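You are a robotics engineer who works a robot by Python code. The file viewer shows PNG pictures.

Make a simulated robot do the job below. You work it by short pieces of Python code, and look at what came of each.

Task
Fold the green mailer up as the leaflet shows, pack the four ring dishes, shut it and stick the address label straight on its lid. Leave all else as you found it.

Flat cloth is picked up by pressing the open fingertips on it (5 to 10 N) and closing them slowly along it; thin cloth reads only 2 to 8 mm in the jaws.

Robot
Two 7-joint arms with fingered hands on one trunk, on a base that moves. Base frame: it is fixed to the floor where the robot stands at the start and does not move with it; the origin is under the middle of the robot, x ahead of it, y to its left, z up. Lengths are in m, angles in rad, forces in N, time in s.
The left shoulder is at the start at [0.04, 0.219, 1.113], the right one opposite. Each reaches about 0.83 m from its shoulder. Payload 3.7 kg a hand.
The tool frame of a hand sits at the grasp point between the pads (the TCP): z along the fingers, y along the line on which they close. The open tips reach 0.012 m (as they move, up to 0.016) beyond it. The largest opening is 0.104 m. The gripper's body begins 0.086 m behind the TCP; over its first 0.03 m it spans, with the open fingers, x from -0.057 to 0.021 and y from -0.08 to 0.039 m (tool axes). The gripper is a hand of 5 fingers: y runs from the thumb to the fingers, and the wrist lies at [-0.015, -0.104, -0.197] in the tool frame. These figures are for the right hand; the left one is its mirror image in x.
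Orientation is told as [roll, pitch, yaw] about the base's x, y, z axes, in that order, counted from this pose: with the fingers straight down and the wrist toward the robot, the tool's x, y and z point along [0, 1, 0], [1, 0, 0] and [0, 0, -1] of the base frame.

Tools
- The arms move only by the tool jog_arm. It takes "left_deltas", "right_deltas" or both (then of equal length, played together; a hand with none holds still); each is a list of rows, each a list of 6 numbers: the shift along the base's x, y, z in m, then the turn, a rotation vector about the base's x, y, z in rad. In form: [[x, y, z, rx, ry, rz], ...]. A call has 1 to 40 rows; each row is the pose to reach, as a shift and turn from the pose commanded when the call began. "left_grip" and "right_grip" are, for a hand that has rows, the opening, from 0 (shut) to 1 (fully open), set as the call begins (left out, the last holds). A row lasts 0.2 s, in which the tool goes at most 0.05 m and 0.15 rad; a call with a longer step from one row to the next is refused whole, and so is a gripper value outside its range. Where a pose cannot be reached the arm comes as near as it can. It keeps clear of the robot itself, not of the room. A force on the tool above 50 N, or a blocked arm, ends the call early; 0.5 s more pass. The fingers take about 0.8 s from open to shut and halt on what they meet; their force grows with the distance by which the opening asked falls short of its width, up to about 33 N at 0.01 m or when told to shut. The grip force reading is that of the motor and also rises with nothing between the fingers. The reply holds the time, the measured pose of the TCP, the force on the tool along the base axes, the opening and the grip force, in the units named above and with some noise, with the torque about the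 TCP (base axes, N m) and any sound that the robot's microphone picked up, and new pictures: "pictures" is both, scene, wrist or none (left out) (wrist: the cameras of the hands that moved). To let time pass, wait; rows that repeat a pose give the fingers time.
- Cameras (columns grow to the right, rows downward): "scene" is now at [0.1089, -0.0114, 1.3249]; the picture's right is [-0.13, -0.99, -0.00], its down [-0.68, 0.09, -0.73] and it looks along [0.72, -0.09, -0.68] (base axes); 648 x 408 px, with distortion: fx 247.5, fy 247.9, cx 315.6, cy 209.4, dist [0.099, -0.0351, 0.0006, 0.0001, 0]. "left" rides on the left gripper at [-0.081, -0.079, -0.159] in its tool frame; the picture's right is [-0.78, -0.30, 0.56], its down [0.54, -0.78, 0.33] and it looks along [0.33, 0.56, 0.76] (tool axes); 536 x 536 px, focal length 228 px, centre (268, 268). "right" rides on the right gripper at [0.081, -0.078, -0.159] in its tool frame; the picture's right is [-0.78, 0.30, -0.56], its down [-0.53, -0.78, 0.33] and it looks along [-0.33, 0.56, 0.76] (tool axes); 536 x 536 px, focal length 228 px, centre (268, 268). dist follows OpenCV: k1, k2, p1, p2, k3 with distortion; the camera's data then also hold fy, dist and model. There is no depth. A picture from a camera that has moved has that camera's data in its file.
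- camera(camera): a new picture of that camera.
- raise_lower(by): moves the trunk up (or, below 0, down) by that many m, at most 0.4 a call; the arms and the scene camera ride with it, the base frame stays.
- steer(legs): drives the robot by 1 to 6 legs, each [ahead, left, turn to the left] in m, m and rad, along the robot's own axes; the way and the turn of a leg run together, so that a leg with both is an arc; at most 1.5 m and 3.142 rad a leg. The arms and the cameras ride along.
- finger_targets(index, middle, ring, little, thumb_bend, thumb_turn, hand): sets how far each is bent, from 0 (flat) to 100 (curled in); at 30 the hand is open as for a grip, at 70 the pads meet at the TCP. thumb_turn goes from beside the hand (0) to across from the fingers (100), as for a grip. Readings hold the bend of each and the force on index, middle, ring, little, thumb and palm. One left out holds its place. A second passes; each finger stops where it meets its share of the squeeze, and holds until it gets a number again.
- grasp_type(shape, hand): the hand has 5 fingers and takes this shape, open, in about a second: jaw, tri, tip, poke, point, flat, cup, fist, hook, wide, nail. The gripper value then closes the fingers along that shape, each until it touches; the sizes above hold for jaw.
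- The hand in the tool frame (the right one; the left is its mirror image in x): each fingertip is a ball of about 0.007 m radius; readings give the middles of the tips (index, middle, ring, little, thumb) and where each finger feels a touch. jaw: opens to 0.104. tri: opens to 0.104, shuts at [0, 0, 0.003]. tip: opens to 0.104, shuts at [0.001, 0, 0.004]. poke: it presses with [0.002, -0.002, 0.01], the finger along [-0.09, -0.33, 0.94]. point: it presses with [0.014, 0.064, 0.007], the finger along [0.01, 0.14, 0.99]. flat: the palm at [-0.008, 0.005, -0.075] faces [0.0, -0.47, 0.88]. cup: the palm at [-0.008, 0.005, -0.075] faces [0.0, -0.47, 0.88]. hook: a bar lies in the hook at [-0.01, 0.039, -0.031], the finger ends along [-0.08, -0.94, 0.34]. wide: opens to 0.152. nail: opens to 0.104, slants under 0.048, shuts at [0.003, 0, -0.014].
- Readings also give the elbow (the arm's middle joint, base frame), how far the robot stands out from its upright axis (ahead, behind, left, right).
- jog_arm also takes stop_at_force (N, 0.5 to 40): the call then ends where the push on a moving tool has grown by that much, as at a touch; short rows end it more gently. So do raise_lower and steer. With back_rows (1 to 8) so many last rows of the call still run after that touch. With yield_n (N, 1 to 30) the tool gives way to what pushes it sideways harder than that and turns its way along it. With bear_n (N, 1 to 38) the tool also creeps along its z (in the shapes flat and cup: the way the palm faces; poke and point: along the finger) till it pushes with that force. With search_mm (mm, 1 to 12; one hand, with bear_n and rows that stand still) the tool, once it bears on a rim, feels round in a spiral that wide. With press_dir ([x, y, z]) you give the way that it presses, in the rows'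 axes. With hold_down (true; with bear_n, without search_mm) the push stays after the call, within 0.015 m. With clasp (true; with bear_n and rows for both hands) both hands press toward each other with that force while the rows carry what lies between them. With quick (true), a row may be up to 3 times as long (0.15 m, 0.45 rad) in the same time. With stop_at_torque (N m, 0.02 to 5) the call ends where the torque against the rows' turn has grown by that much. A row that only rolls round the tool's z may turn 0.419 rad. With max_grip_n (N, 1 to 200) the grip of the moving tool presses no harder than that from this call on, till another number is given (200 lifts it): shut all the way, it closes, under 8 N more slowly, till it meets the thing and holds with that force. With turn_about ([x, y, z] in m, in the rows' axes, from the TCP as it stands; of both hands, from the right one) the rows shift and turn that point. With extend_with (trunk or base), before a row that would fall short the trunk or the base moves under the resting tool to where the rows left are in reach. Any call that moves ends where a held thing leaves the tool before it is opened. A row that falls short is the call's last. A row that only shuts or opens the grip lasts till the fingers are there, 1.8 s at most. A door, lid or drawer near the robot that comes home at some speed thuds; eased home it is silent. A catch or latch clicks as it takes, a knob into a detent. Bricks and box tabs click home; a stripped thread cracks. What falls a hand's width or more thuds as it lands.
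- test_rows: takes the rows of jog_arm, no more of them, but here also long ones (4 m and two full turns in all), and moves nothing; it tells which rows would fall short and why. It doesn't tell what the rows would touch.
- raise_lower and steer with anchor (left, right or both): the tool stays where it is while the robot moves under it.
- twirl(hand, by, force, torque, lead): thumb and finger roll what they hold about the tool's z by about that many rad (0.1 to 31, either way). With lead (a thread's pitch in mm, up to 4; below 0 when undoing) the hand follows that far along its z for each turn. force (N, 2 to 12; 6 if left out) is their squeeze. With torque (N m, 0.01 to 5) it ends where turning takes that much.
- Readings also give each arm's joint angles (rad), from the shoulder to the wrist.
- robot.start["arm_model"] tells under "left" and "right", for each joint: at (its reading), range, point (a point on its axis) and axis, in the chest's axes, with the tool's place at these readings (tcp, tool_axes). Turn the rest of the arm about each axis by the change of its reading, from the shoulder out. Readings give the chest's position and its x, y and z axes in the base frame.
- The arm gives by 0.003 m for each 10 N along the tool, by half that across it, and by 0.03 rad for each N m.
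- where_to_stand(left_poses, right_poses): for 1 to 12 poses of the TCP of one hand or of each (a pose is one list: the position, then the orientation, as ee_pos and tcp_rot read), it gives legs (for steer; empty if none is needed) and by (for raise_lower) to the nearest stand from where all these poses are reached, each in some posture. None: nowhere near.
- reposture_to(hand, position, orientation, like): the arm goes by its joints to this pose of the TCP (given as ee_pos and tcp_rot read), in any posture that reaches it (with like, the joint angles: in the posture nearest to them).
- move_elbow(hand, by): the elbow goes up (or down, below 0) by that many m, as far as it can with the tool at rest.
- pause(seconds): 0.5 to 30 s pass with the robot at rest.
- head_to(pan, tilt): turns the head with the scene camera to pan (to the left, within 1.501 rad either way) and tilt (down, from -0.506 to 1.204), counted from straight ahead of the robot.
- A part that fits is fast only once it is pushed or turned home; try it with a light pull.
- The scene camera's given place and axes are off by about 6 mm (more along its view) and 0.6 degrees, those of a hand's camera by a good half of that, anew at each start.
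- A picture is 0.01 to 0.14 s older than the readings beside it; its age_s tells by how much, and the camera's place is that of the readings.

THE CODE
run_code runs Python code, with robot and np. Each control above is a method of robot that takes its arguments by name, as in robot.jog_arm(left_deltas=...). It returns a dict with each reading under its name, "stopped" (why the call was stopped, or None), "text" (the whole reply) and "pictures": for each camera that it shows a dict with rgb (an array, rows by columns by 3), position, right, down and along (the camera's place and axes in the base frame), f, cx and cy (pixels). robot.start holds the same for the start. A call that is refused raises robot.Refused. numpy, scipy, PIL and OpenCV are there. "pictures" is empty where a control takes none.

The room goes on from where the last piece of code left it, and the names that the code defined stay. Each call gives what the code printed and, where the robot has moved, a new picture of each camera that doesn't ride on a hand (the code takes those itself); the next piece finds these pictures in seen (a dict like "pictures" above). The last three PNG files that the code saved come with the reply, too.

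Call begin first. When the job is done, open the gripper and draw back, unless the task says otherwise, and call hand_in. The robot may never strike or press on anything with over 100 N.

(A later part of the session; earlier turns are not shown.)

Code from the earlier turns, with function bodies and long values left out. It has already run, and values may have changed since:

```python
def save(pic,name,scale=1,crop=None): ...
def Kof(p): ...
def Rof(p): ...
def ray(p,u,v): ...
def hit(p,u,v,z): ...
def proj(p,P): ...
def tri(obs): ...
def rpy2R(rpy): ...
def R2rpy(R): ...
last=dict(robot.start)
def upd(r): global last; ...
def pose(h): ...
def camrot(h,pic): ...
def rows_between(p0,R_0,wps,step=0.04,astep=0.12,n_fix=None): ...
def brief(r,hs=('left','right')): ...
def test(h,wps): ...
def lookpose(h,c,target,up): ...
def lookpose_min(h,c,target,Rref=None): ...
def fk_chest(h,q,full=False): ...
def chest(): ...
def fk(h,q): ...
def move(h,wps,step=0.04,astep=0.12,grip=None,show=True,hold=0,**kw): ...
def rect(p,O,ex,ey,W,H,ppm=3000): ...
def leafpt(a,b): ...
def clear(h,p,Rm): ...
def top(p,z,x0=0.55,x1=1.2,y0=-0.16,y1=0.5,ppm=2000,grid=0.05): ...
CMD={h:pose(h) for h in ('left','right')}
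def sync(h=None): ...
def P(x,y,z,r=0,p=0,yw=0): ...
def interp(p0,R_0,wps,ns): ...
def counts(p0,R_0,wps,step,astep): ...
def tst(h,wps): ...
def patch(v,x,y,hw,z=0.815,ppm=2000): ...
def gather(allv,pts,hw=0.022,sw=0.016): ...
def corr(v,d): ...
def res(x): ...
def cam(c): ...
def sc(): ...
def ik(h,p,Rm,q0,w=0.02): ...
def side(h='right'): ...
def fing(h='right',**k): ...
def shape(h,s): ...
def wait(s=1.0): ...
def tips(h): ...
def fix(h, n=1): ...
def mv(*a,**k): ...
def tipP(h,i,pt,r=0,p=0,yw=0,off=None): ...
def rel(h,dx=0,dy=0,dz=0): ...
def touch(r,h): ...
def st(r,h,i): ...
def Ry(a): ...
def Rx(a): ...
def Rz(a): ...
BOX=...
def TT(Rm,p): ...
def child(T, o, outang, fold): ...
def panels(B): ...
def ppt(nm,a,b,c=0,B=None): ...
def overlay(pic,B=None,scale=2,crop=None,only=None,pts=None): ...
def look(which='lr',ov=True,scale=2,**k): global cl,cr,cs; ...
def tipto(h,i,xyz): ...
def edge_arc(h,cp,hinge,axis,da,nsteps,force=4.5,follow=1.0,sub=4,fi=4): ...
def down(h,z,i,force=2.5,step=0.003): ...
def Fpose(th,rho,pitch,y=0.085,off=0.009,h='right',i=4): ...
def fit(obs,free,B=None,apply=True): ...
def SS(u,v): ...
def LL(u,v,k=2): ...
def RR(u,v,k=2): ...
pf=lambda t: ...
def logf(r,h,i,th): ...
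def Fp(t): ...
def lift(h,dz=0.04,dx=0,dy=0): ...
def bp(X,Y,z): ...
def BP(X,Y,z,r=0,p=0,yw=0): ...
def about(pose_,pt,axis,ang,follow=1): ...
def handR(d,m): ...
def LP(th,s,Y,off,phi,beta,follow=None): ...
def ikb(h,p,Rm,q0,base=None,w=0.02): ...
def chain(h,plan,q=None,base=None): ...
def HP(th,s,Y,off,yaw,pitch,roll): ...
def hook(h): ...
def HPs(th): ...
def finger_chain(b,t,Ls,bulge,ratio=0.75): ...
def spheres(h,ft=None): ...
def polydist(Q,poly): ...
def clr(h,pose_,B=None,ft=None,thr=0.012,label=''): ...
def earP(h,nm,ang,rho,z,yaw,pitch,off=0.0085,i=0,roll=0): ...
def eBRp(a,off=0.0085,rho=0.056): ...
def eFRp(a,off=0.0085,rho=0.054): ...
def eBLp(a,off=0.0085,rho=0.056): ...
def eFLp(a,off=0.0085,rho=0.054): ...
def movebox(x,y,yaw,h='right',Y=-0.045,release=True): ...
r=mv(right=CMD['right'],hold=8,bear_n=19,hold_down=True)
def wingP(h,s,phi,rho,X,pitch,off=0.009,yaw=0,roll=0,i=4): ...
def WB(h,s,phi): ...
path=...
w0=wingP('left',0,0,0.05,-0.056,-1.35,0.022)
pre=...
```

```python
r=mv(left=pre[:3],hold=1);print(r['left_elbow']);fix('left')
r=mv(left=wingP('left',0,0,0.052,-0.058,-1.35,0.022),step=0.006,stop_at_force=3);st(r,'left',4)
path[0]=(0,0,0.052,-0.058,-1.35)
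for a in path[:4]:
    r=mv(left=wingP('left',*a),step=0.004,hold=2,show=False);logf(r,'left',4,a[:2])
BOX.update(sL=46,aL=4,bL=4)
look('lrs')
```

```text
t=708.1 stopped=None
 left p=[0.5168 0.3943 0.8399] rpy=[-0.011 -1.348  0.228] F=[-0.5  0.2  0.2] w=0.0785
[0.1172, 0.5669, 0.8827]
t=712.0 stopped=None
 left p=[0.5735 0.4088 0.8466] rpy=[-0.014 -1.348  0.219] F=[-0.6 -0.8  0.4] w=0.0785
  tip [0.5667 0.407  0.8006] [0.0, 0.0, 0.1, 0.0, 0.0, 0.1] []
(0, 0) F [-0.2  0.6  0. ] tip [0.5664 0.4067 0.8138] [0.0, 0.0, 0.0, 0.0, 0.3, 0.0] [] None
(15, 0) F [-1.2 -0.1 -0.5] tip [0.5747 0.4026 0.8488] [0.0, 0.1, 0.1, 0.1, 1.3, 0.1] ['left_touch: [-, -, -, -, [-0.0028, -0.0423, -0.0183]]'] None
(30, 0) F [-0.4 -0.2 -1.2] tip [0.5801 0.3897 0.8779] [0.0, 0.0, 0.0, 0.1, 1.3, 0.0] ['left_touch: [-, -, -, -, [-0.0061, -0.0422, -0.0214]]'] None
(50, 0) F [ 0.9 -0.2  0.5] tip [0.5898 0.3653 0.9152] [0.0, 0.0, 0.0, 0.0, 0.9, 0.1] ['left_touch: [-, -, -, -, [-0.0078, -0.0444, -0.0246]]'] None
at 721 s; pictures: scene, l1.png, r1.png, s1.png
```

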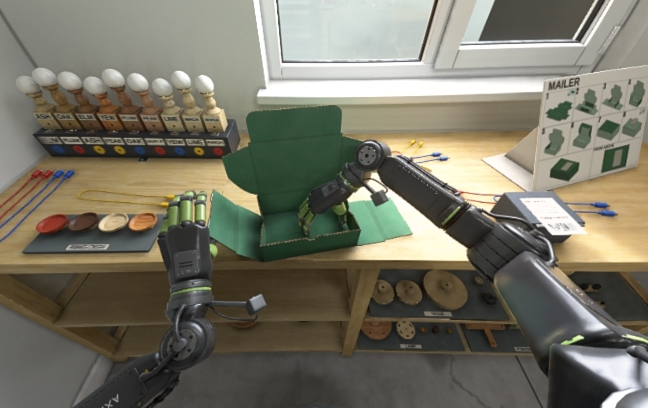

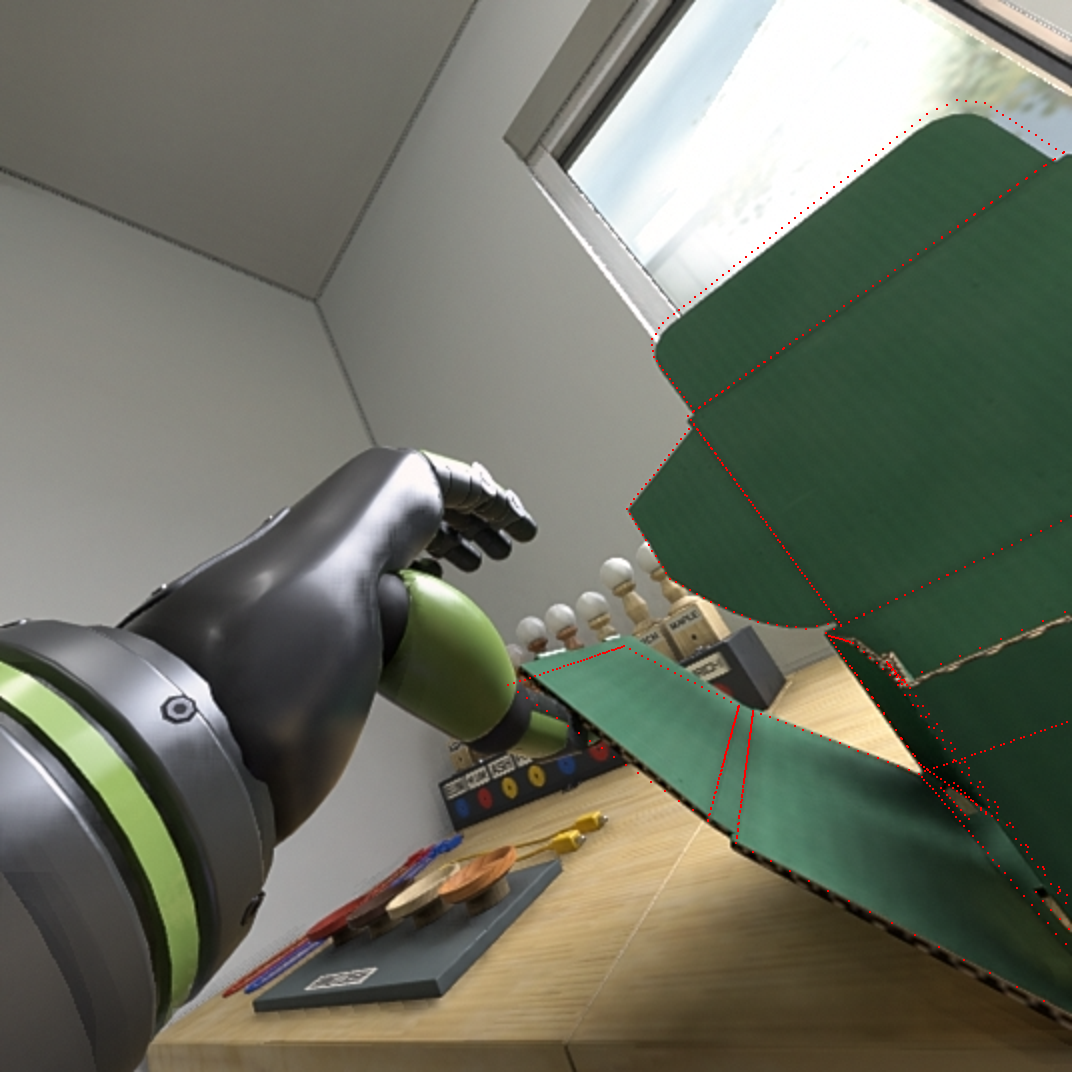

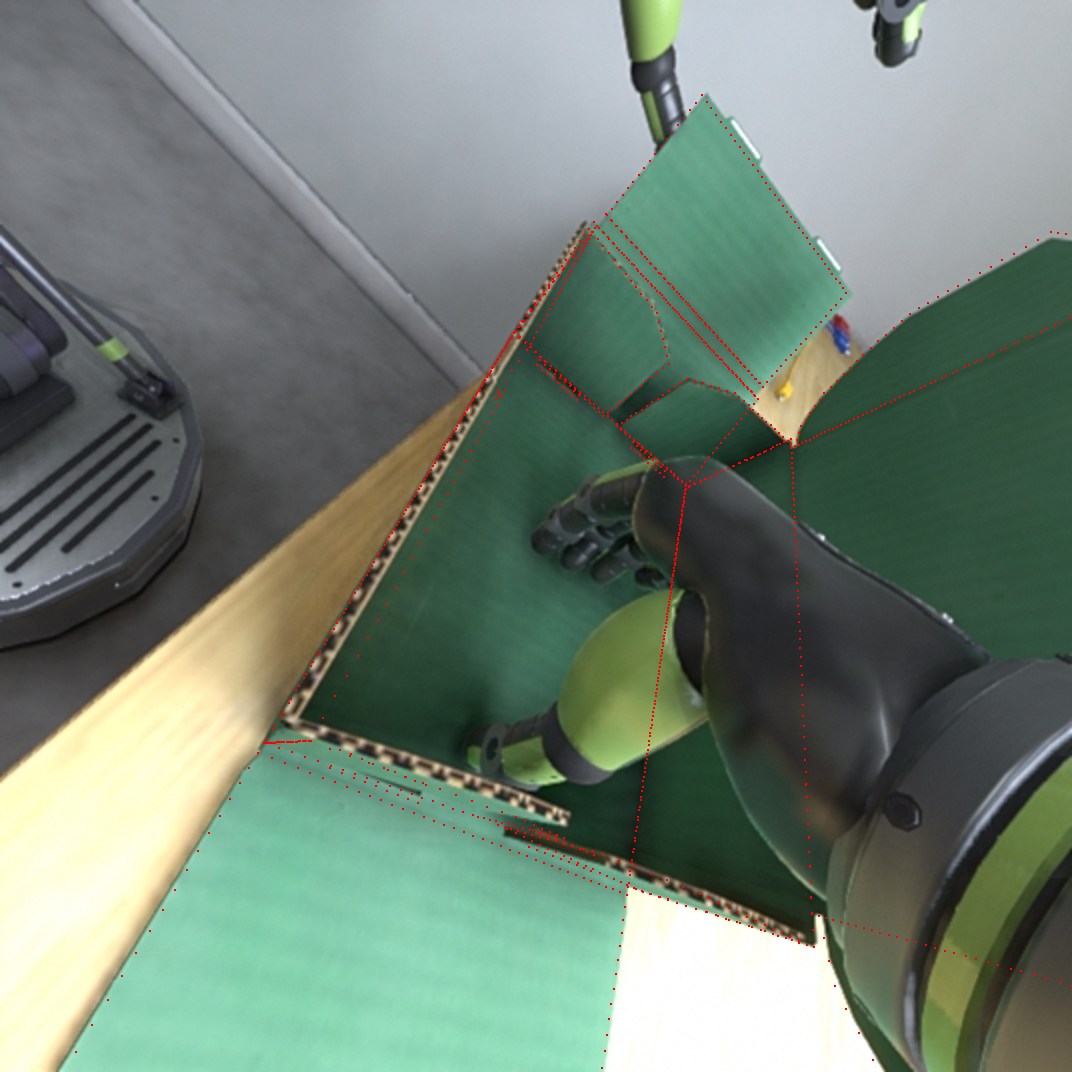

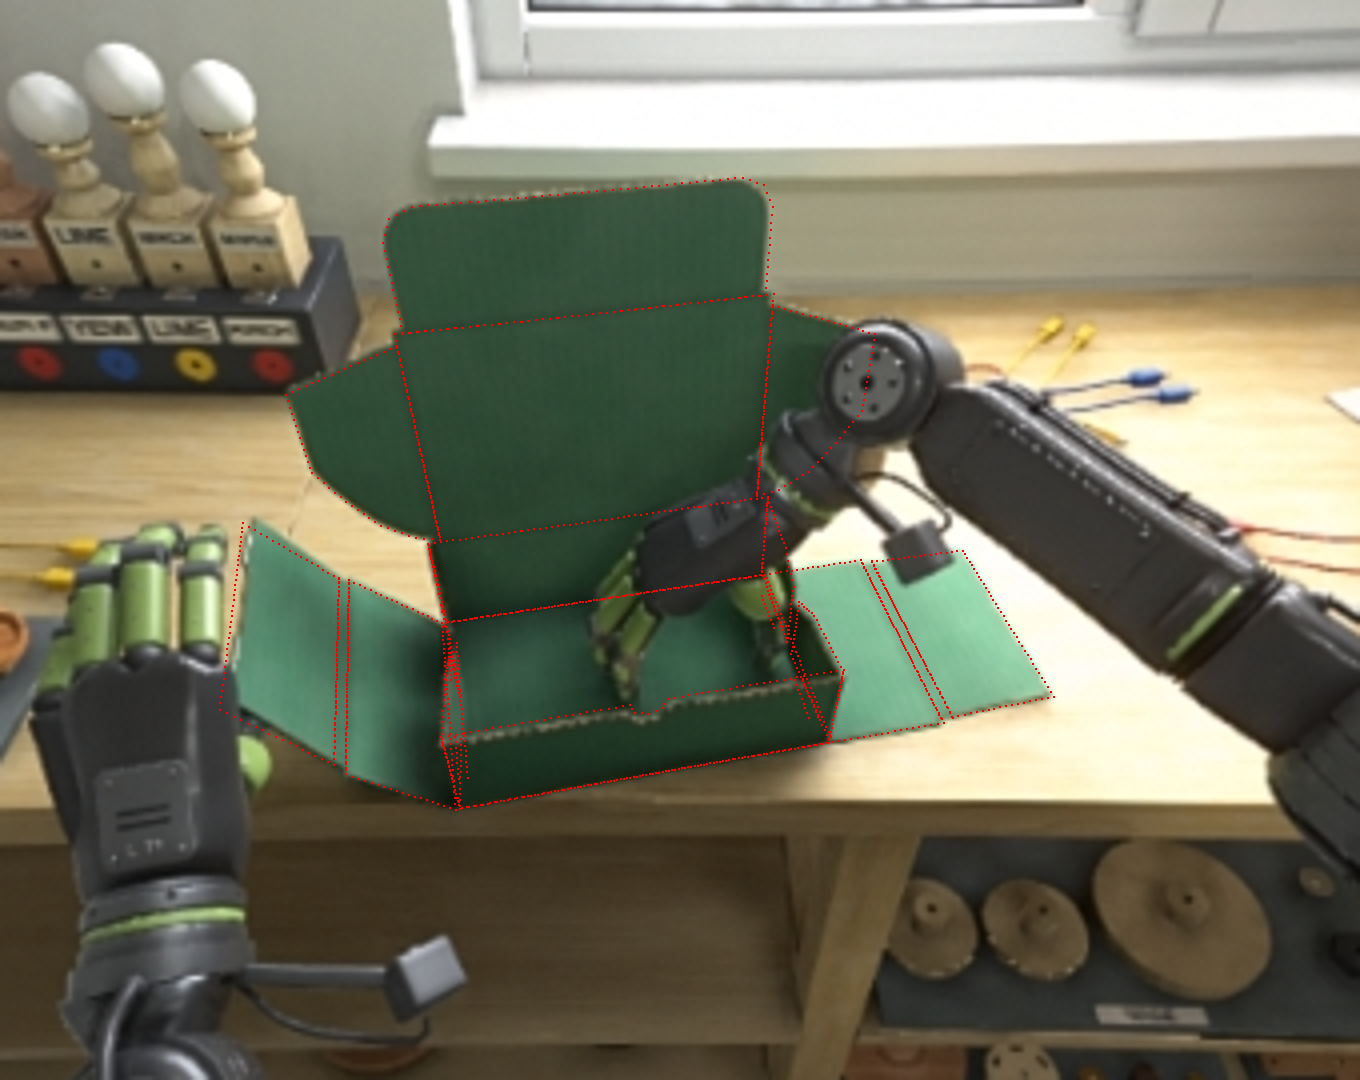

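```python
BOX['F']=86.5
for a in [(70,0,0.045,-0.045,-1.3),(88,0,0.045,-0.045,-1.3),(90,20,0.048,-0.045,-1.3),(90,40,0.05,-0.045,-1.3)]:
    r=mv(left=wingP('left',*a),step=0.004,hold=2,show=False);logf(r,'left',4,a[:2])
BOX.update(sL=90,aL=22,bL=22)
look('lr')
```

```text
(70, 0) F [-0.6  1.  -0.8] tip [0.5974 0.3303 0.9371] [0.0, 0.0, 0.1, 0.1, 0.7, 0.0] ['left_touch: [-, -, -, -, [-0.0094, -0.0458, -0.0246]]'] None
(88, 0) F [0.2 0.7 0.7] tip [0.6037 0.293  0.9521] [0.1, 0.0, 0.0, 0.0, 0.7, 0.1] ['left_touch: [-, -, -, -, [-0.0087, -0.0507, -0.0216]]'] None
(90, 20) F [-0.6  1.6 -0.1] tip [0.6103 0.2726 0.9526] [0.0, 0.0, 0.0, 0.1, 1.3, 0.1] ['left_touch: [-, -, -, -, [-0.0084, -0.0511, -0.0198]]'] None
(90, 40) F [ 0.1  2.2 -0.4] tip [0.6148 0.2527 0.9495] [0.1, 0.0, 0.0, 0.0, 2.1, 0.0] ['left_touch: [-, -, -, -, [-0.0047, -0.0518, 0.0035]]'] None
at 730 s; pictures: scene, l1.png, r1.png
```

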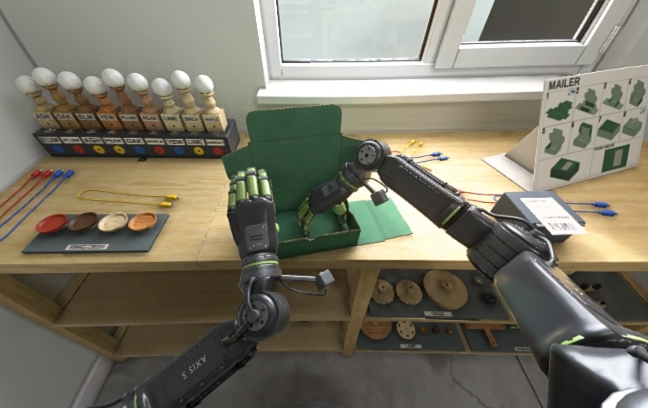

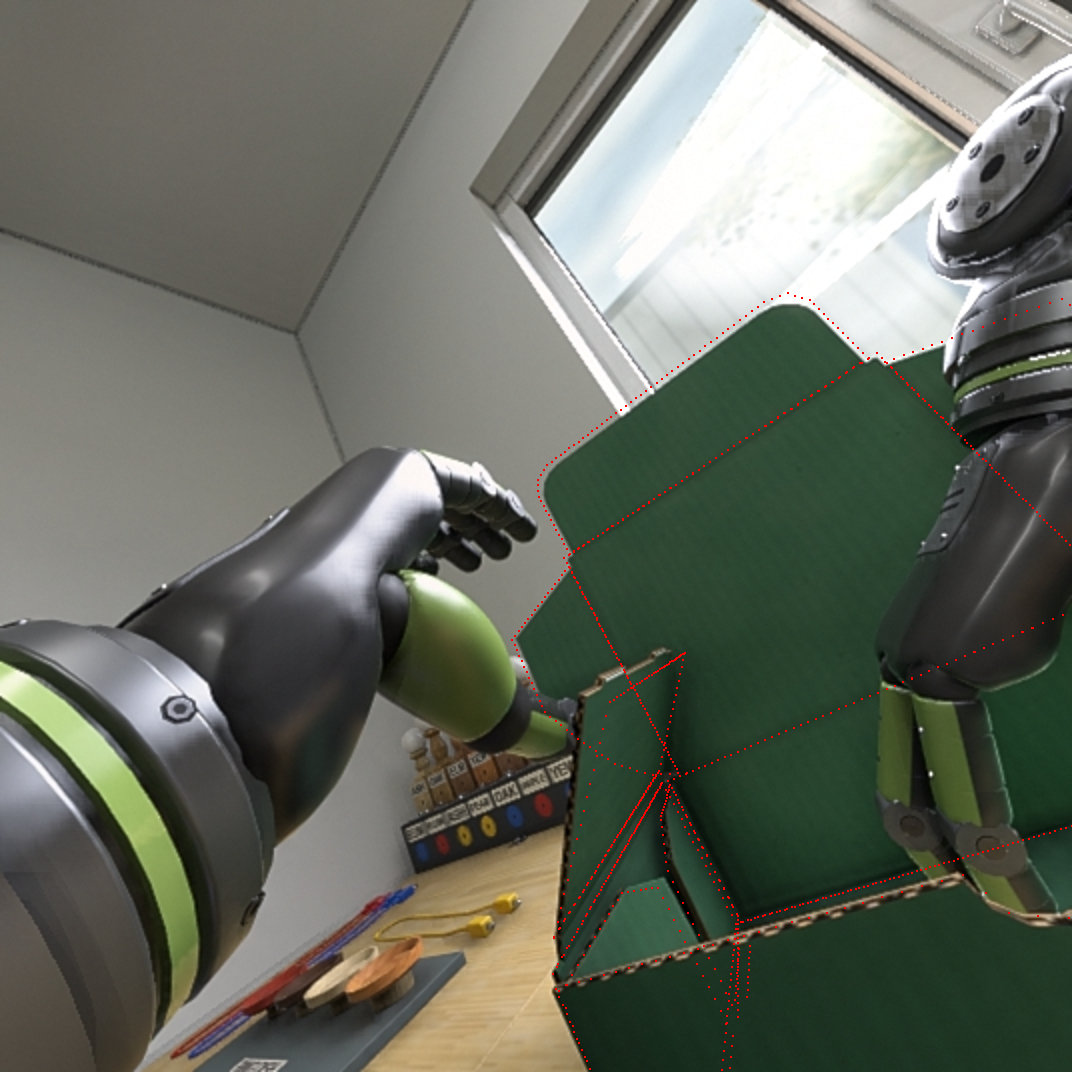

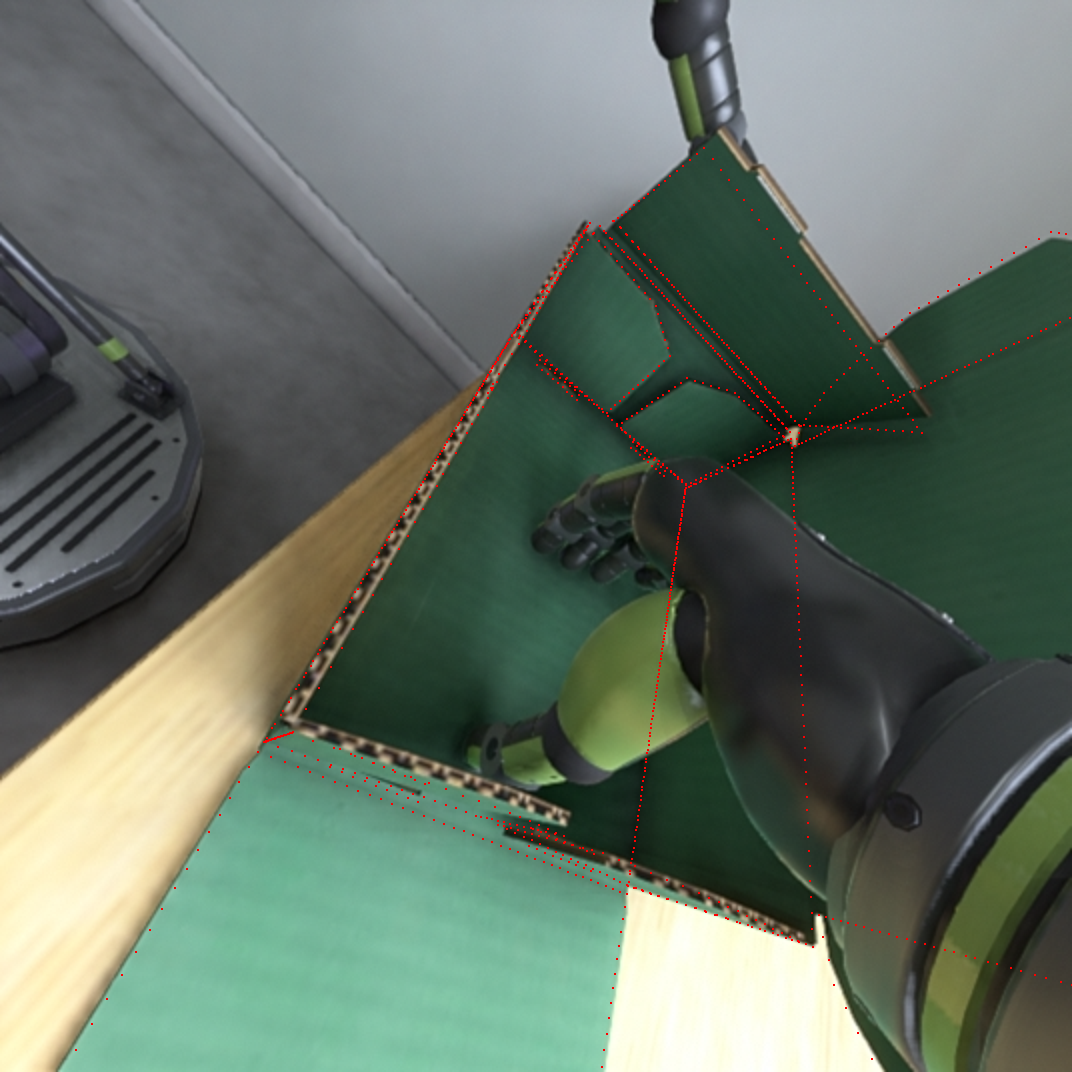

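```python
for a in [(90,60,0.052,-0.045,-1.3,0.007),(90,78,0.053,-0.045,-1.25,0.007),(90,94,0.054,-0.045,-1.2,0.007)]:
    r=mv(left=wingP('left',*a),step=0.004,hold=2,show=False);logf(r,'left',4,a[:2])
BOX.update(sL=90,aL=47,bL=47)
look('lr')
```

```text
(90, 60) F [-0.8  2.3  1.8] tip [0.6189 0.2322 0.9345] [0.1, 0.0, 0.0, 0.0, 2.2, 0.0] ['left_touch: [-, -, -, -, [-0.0024, -0.0558, 0.0029]]'] None
(90, 78) F [0.6 1.3 1.5] tip [0.6201 0.2236 0.9211] [0.0, 0.0, 0.0, 0.1, 1.8, 0.1] ['left_touch: [-, -, -, -, [-0.0035, -0.0539, 0.0026]]'] None
(90, 94) F [1.1 0.1 2.5] tip [0.6188 0.2213 0.906 ] [0.1, 0.0, 0.1, 0.0, 1.8, 0.0] ['left_touch: [-, -, -, -, [-0.0032, -0.0538, 0.0076]]'] None
at 735 s; pictures: scene, l1.png, r1.png
```

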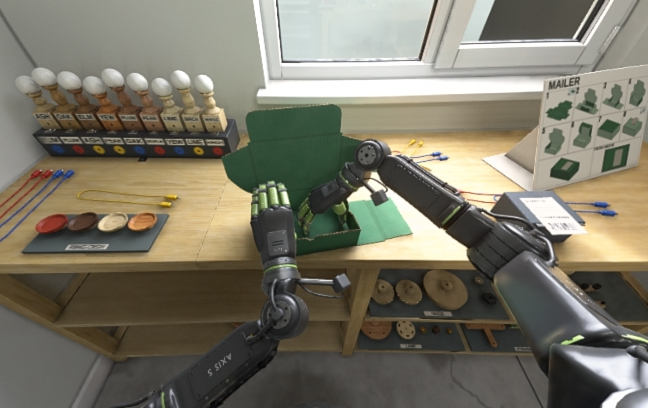

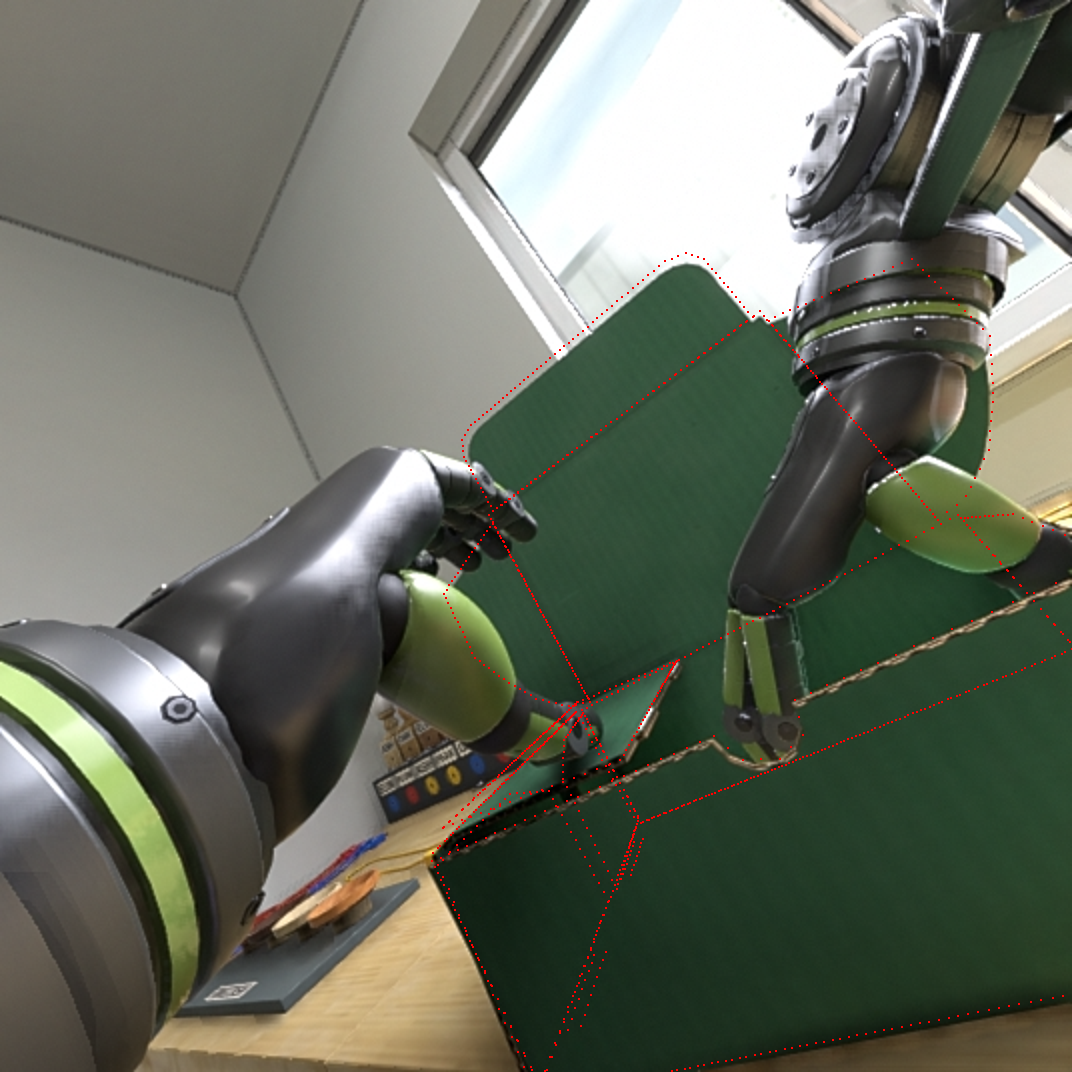

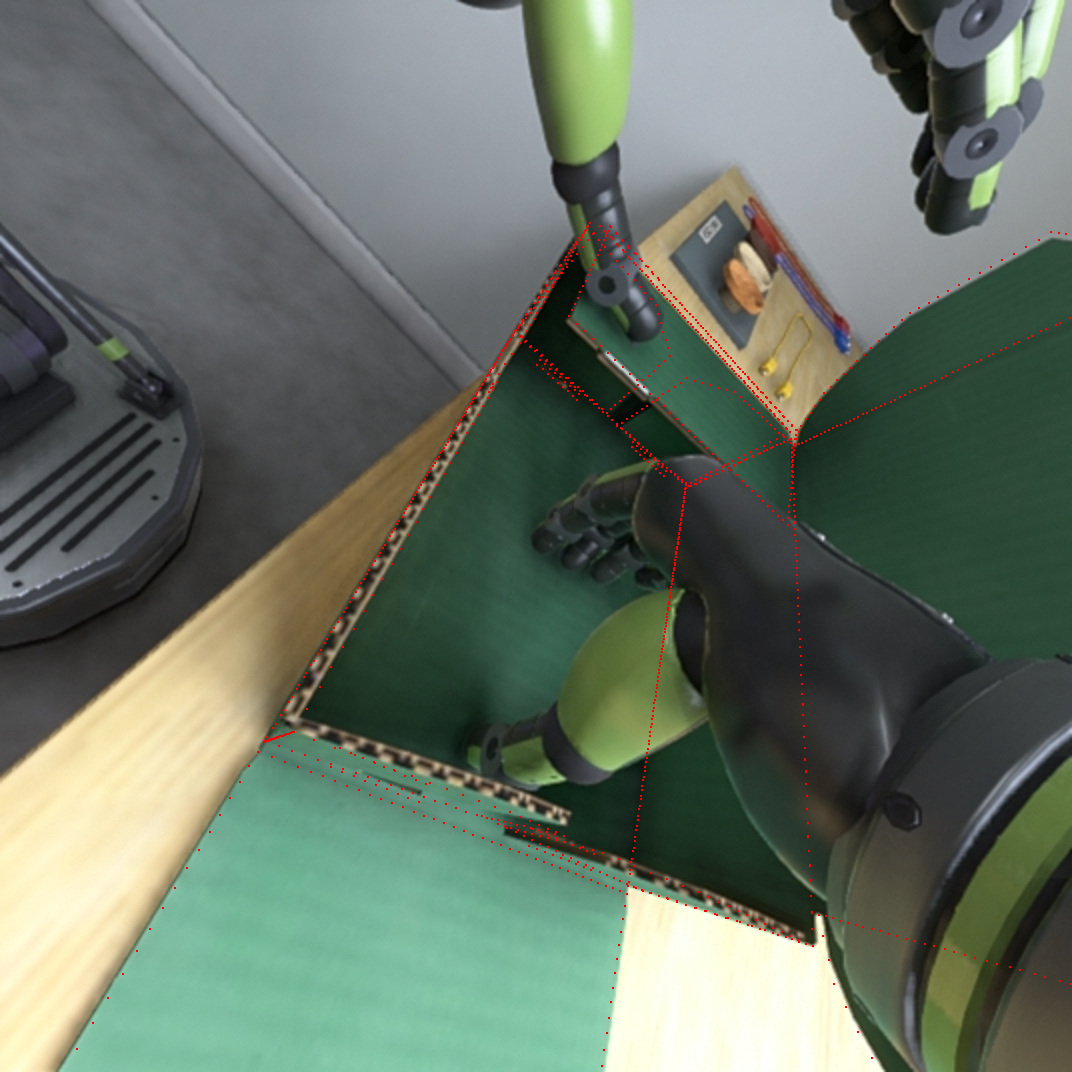

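```python
wait(1)
mv(left=[wingP('left',*a) for a in [(90,70,0.052,-0.045,-1.25),(85,50,0.05,-0.045,-1.3),(75,38,0.05,-0.045,-1.3),(62,30,0.05,-0.045,-1.3),(52,20,0.05,-0.045,-1.3,0.014)]],step=0.008,hold=2,show=False);st(last,'left',4)
mv(left=wingP('left',52,20,0.05,-0.11,-1.3,0.02),step=0.015,hold=1,show=False)
BOX.update(sL=62,aL=25,bL=20)
look('lr')
```

```text
tip [0.5921 0.3557 0.9323] [0.1, 0.1, 0.0, 0.1, 0.1, 0.0] []
at 743 s; pictures: scene, l1.png, r1.png
```

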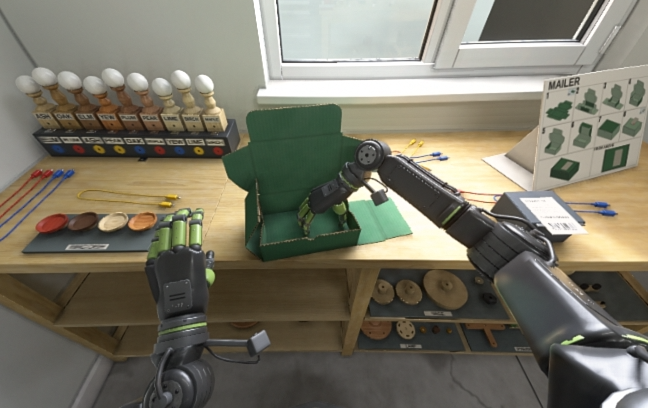

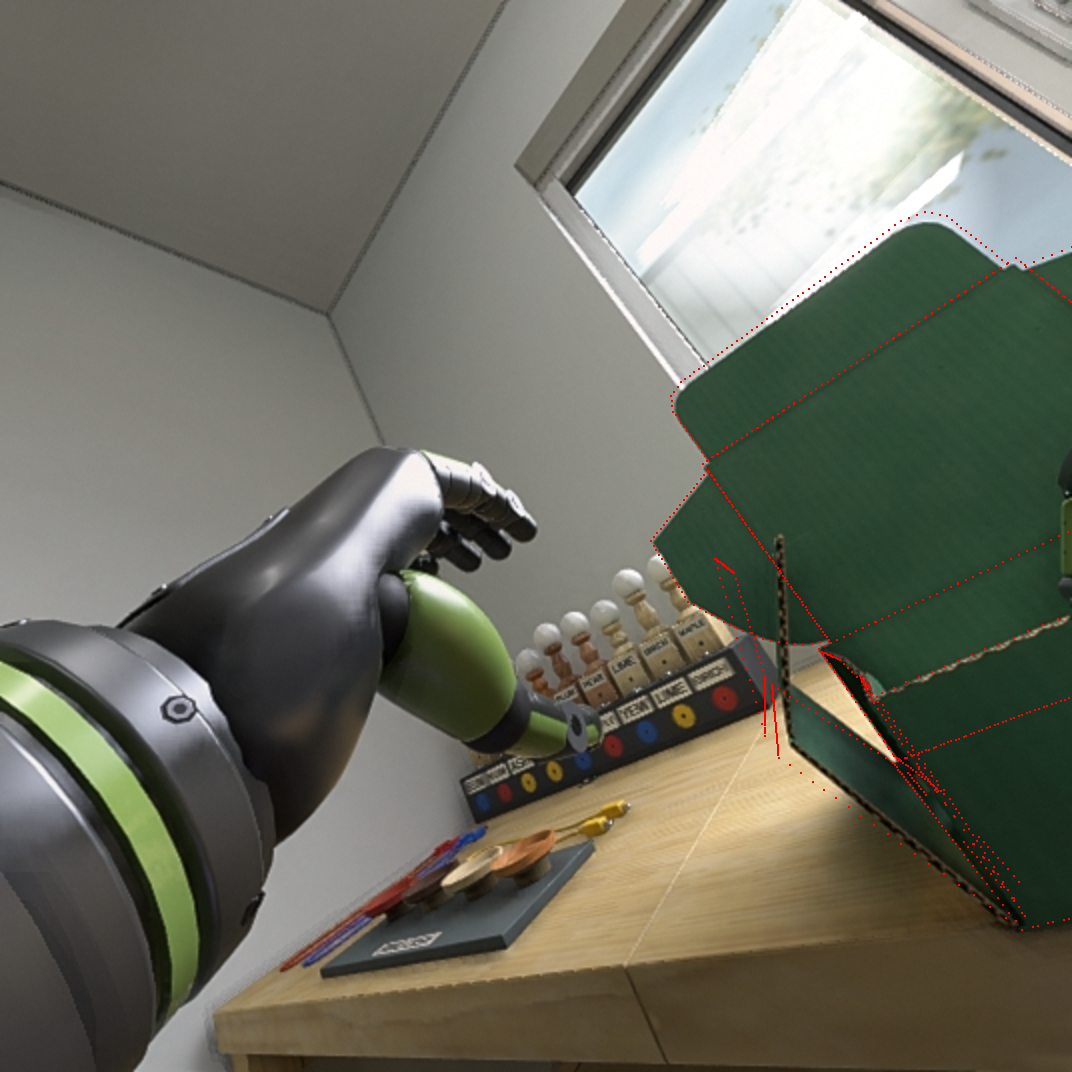

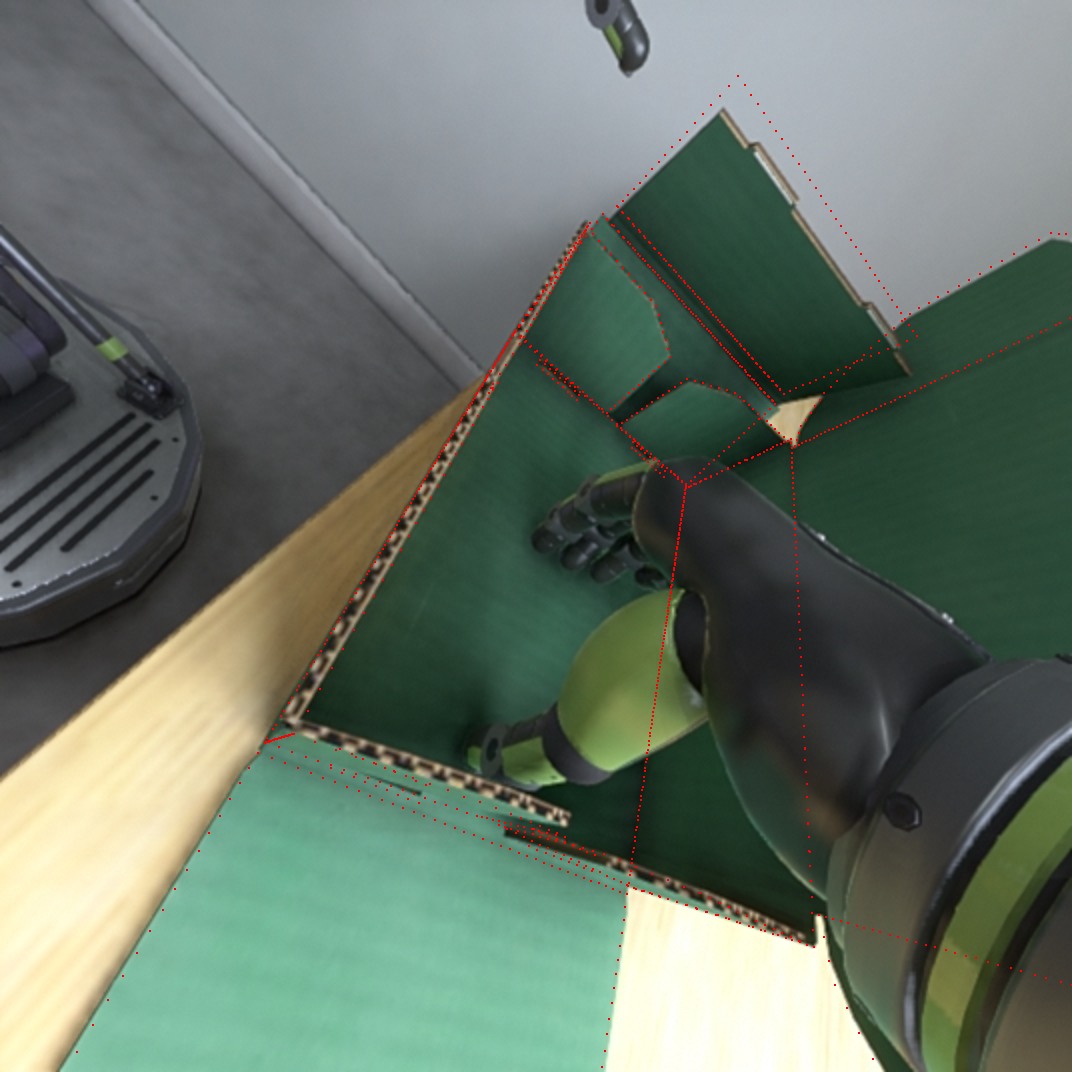

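```python
BOX.update(sL=66,aL=52,bL=0)
def jawtips(h,g):
    y=0.007+0.052*g;sg=1 if h=='right' else -1
    return [[0.006*sg,y,0.004],[-0.011*sg,y,0.004],[-0.0275*sg,y+0.001,0],[-0.0425*sg,y,-0.013-0.005*g*g],[0,-y-0.001,0.003]]
def SB(h,s,phi):
    k=h[0].upper();B=dict(BOX);a=min(phi,92);B['s'+k]=s;B['a'+k]=a;B['b'+k]=phi-a;return B
def pinchP(h,phi,rho,tz,X=-0.012,s=90,du=0,off=0.0085,toff=0.009):
    k=h[0].upper();sg=1 if k=='L' else -1;B=SB(h,s,phi)
    Fp=ppt('b'+k,rho,-sg*X,-off,B);T=ppt('s'+k,tz,-sg*X,-toff,B)
    d=Fp-T;Lg=np.linalg.norm(d);g=float(np.clip((Lg-0.015)/0.104,0,1))
    inw=Rz(BOX['yaw'])@np.array([0,-sg,0.]);pitch=-np.arctan2(d[2],d@inw)
    Rm=Rz(BOX['yaw'])@rpy2R([0,pitch,-sg*np.pi/2])
    return ((Fp+T)/2-Rm@np.array([0,-0.0005,0.0035])+inw*du,Rm),g,pitch
seqL=[(58,0.046,0.052),(72,0.046,0.052),(86,0.046,0.052),(100,0.046,0.052),(114,0.046,0.05),(128,0.046,0.046),(141,0.046,0.042),(153,0.045,0.038),(163,0.044,0.035),(172,0.043,0.033),(180,0.042,0.033)]
for a in seqL:
    w,g,pt=pinchP('left',*a);clr('left',w,SB('left',90,a[0]),jawtips('left',g),thr=0.008,label=(a[0],round(g,2),round(pt,2)))
w1,g1,_=pinchP('left',*seqL[0]);w0=pinchP('left',*seqL[0],du=-0.075)[0];clr('left',w0,None,jawtips('left',g1),thr=0.03)
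up=(w0[0]+[-0.03,0,0.07],w0[1])
tst('left',[up,w0]+[pinchP('left',*a)[0] for a in seqL]);chain('left',[up,w0,w1,pinchP('left',*seqL[-1])[0]])
```

```text
(58, 0.59, np.float64(-0.86)) ['sL-th3 1', 'bL-mid3 -0', 'bL-idx3 -0', 'bL-ring3 4']
(72, 0.57, np.float64(-0.68)) ['sL-th3 1', 'bL-idx3 -0', 'bL-mid3 -0', 'bL-ring3 4']
(86, 0.53, np.float64(-0.51)) ['sL-th3 0', 'bL-idx3 -0', 'bL-mid3 -0', 'bL-ring3 4']
(100, 0.5, np.float64(-0.34)) ['sL-th3 0', 'bL-mid3 -0', 'bL-idx3 -0', 'bL-ring3 4']
(114, 0.46, np.float64(-0.2)) ['sL-th3 0', 'bL-mid3 -0', 'bL-idx3 -0', 'bL-ring3 4']
(128, 0.42, np.float64(-0.11)) ['sL-th3 0', 'bL-mid3 -0', 'bL-idx3 -0', 'bL-ring3 3']
(141, 0.36, np.float64(-0.03)) ['sL-th3 0', 'bL-mid3 -0', 'bL-idx3 -0', 'bL-ring3 3']
(153, 0.28, np.float64(0.01)) ['sL-th3 0', 'bL-idx3 -0', 'bL-mid3 -0', 'bL-ring3 3']
(163, 0.22, np.float64(0.02)) ['sL-th3 0', 'bL-idx3 0', 'bL-mid3 0', 'bL-ring3 2']
(172, 0.15, np.float64(0.02)) ['eFL-idx3 5', 'eFL-mid3 6', 'eBL-ring3 6', 'eBL-mid3 6', 'eBL-lit2 7', 'sL-th3 0', 'aL-lit2 6', 'bL-mid3 0', 'bL-idx3 0', 'bL-ring3 2']
(180, 0.1, np.float64(0.05)) ['eFL-idx3 -0', 'eFL-mid3 1', 'eBL-ring3 1', 'eBL-lit3 1', 'eBL-mid3 2', 'sL-th3 0', 'sL-idx3 8', 'sL-mid3 8', 'aL-lit2 3', 'aL-lit3 5', 'bL-idx3 0', 'bL-mid3 0', 'bL-lit3 1']
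 ['aL-idx3 27', 'aL-mid3 27', 'bL-mid3 14', 'bL-idx3 14', 'bL-ring3 18']
every row is in reach
[ 0.91  0.79 -0.85  1.44 -0.62  1.13  1.76] 0.0 0.0 elbow [0.28 0.62 0.99] wrist [0.566 0.561 1.025]
[ 0.88  0.64 -0.88  1.17 -0.64  1.23  1.58] 0.0 0.0 elbow [0.3  0.58 0.97] wrist [0.596 0.561 0.955]
[ 0.9   0.53 -0.93  1.22 -0.7   1.07  1.63] 0.0 0.0 elbow [0.33 0.56 0.96] wrist [0.612 0.488 0.955]
[ 1.31  0.43 -1.36  1.32 -1.41  1.16  2.35] 0.0 0.0 elbow [0.39 0.54 1.05] wrist [0.635 0.376 1.06 ]
at 743 s; pictures: scene
```

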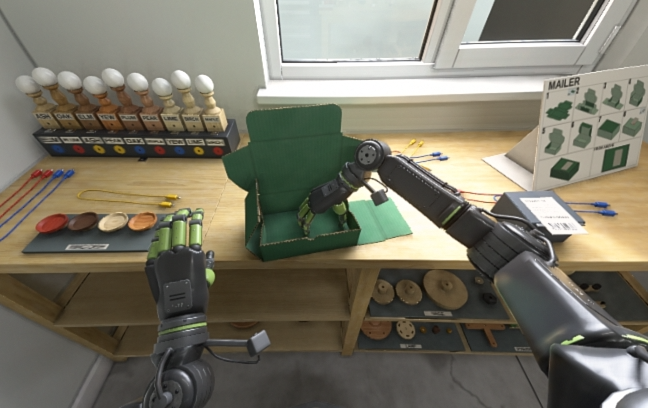

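```python
import inspect
print(BOX)
print(seqL)
print(w0,w1,g1,up)
print(pose('left'),pose('right'))
look('lrs')
```

```text
{'x': np.float64(0.6755070064459799), 'y': np.float64(0.1721705222484337), 'yaw': np.float64(0.2086238426709648), 'z': 0.8215, 'F': 86.5, 'B': 88, 'eFL': 95, 'eFR': 92, 'eBL': 95, 'eBR': 92, 'lid': np.float64(0.7407285837989461), 'dL': 0, 'dR': 6, 'tuck': 0, 'sL': 66, 'sR': 0, 'aL': 52, 'aR': 0, 'bL': 0, 'bR': 0}
[(58, 0.046, 0.052), (72, 0.046, 0.052), (86, 0.046, 0.052), (100, 0.046, 0.052), (114, 0.046, 0.05), (128, 0.046, 0.046), (141, 0.046, 0.042), (153, 0.045, 0.038), (163, 0.044, 0.035), (172, 0.043, 0.033), (180, 0.042, 0.033)]
(array([0.6266, 0.3452, 0.9049]), array([[ 0.9783,  0.1356,  0.1565],
       [ 0.2071, -0.6406, -0.7394],
       [ 0.    ,  0.7558, -0.6548]])) (array([0.6421, 0.2718, 0.9049]), array([[ 0.9783,  0.1356,  0.1565],
       [ 0.2071, -0.6406, -0.7394],
       [ 0.    ,  0.7558, -0.6548]])) 0.5880357008246224 (array([0.5966, 0.3452, 0.9749]), array([[ 0.9783,  0.1356,  0.1565],
       [ 0.2071, -0.6406, -0.7394],
       [ 0.    ,  0.7558, -0.6548]]))
(array([0.5353, 0.3494, 0.9762]), array([[-0.1984,  0.2663,  0.9433],
       [ 0.9801,  0.0523,  0.1914],
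       [ 0.0016,  0.9625, -0.2713]])) (array([0.6742, 0.1239, 0.8338]), array([[-0.9794, -0.2018,  0.0103],
       [-0.2016,  0.9794,  0.0144],
       [-0.013 ,  0.012 , -0.9998]]))
at 743 s; pictures: l1.png, r1.png, s1.png
```

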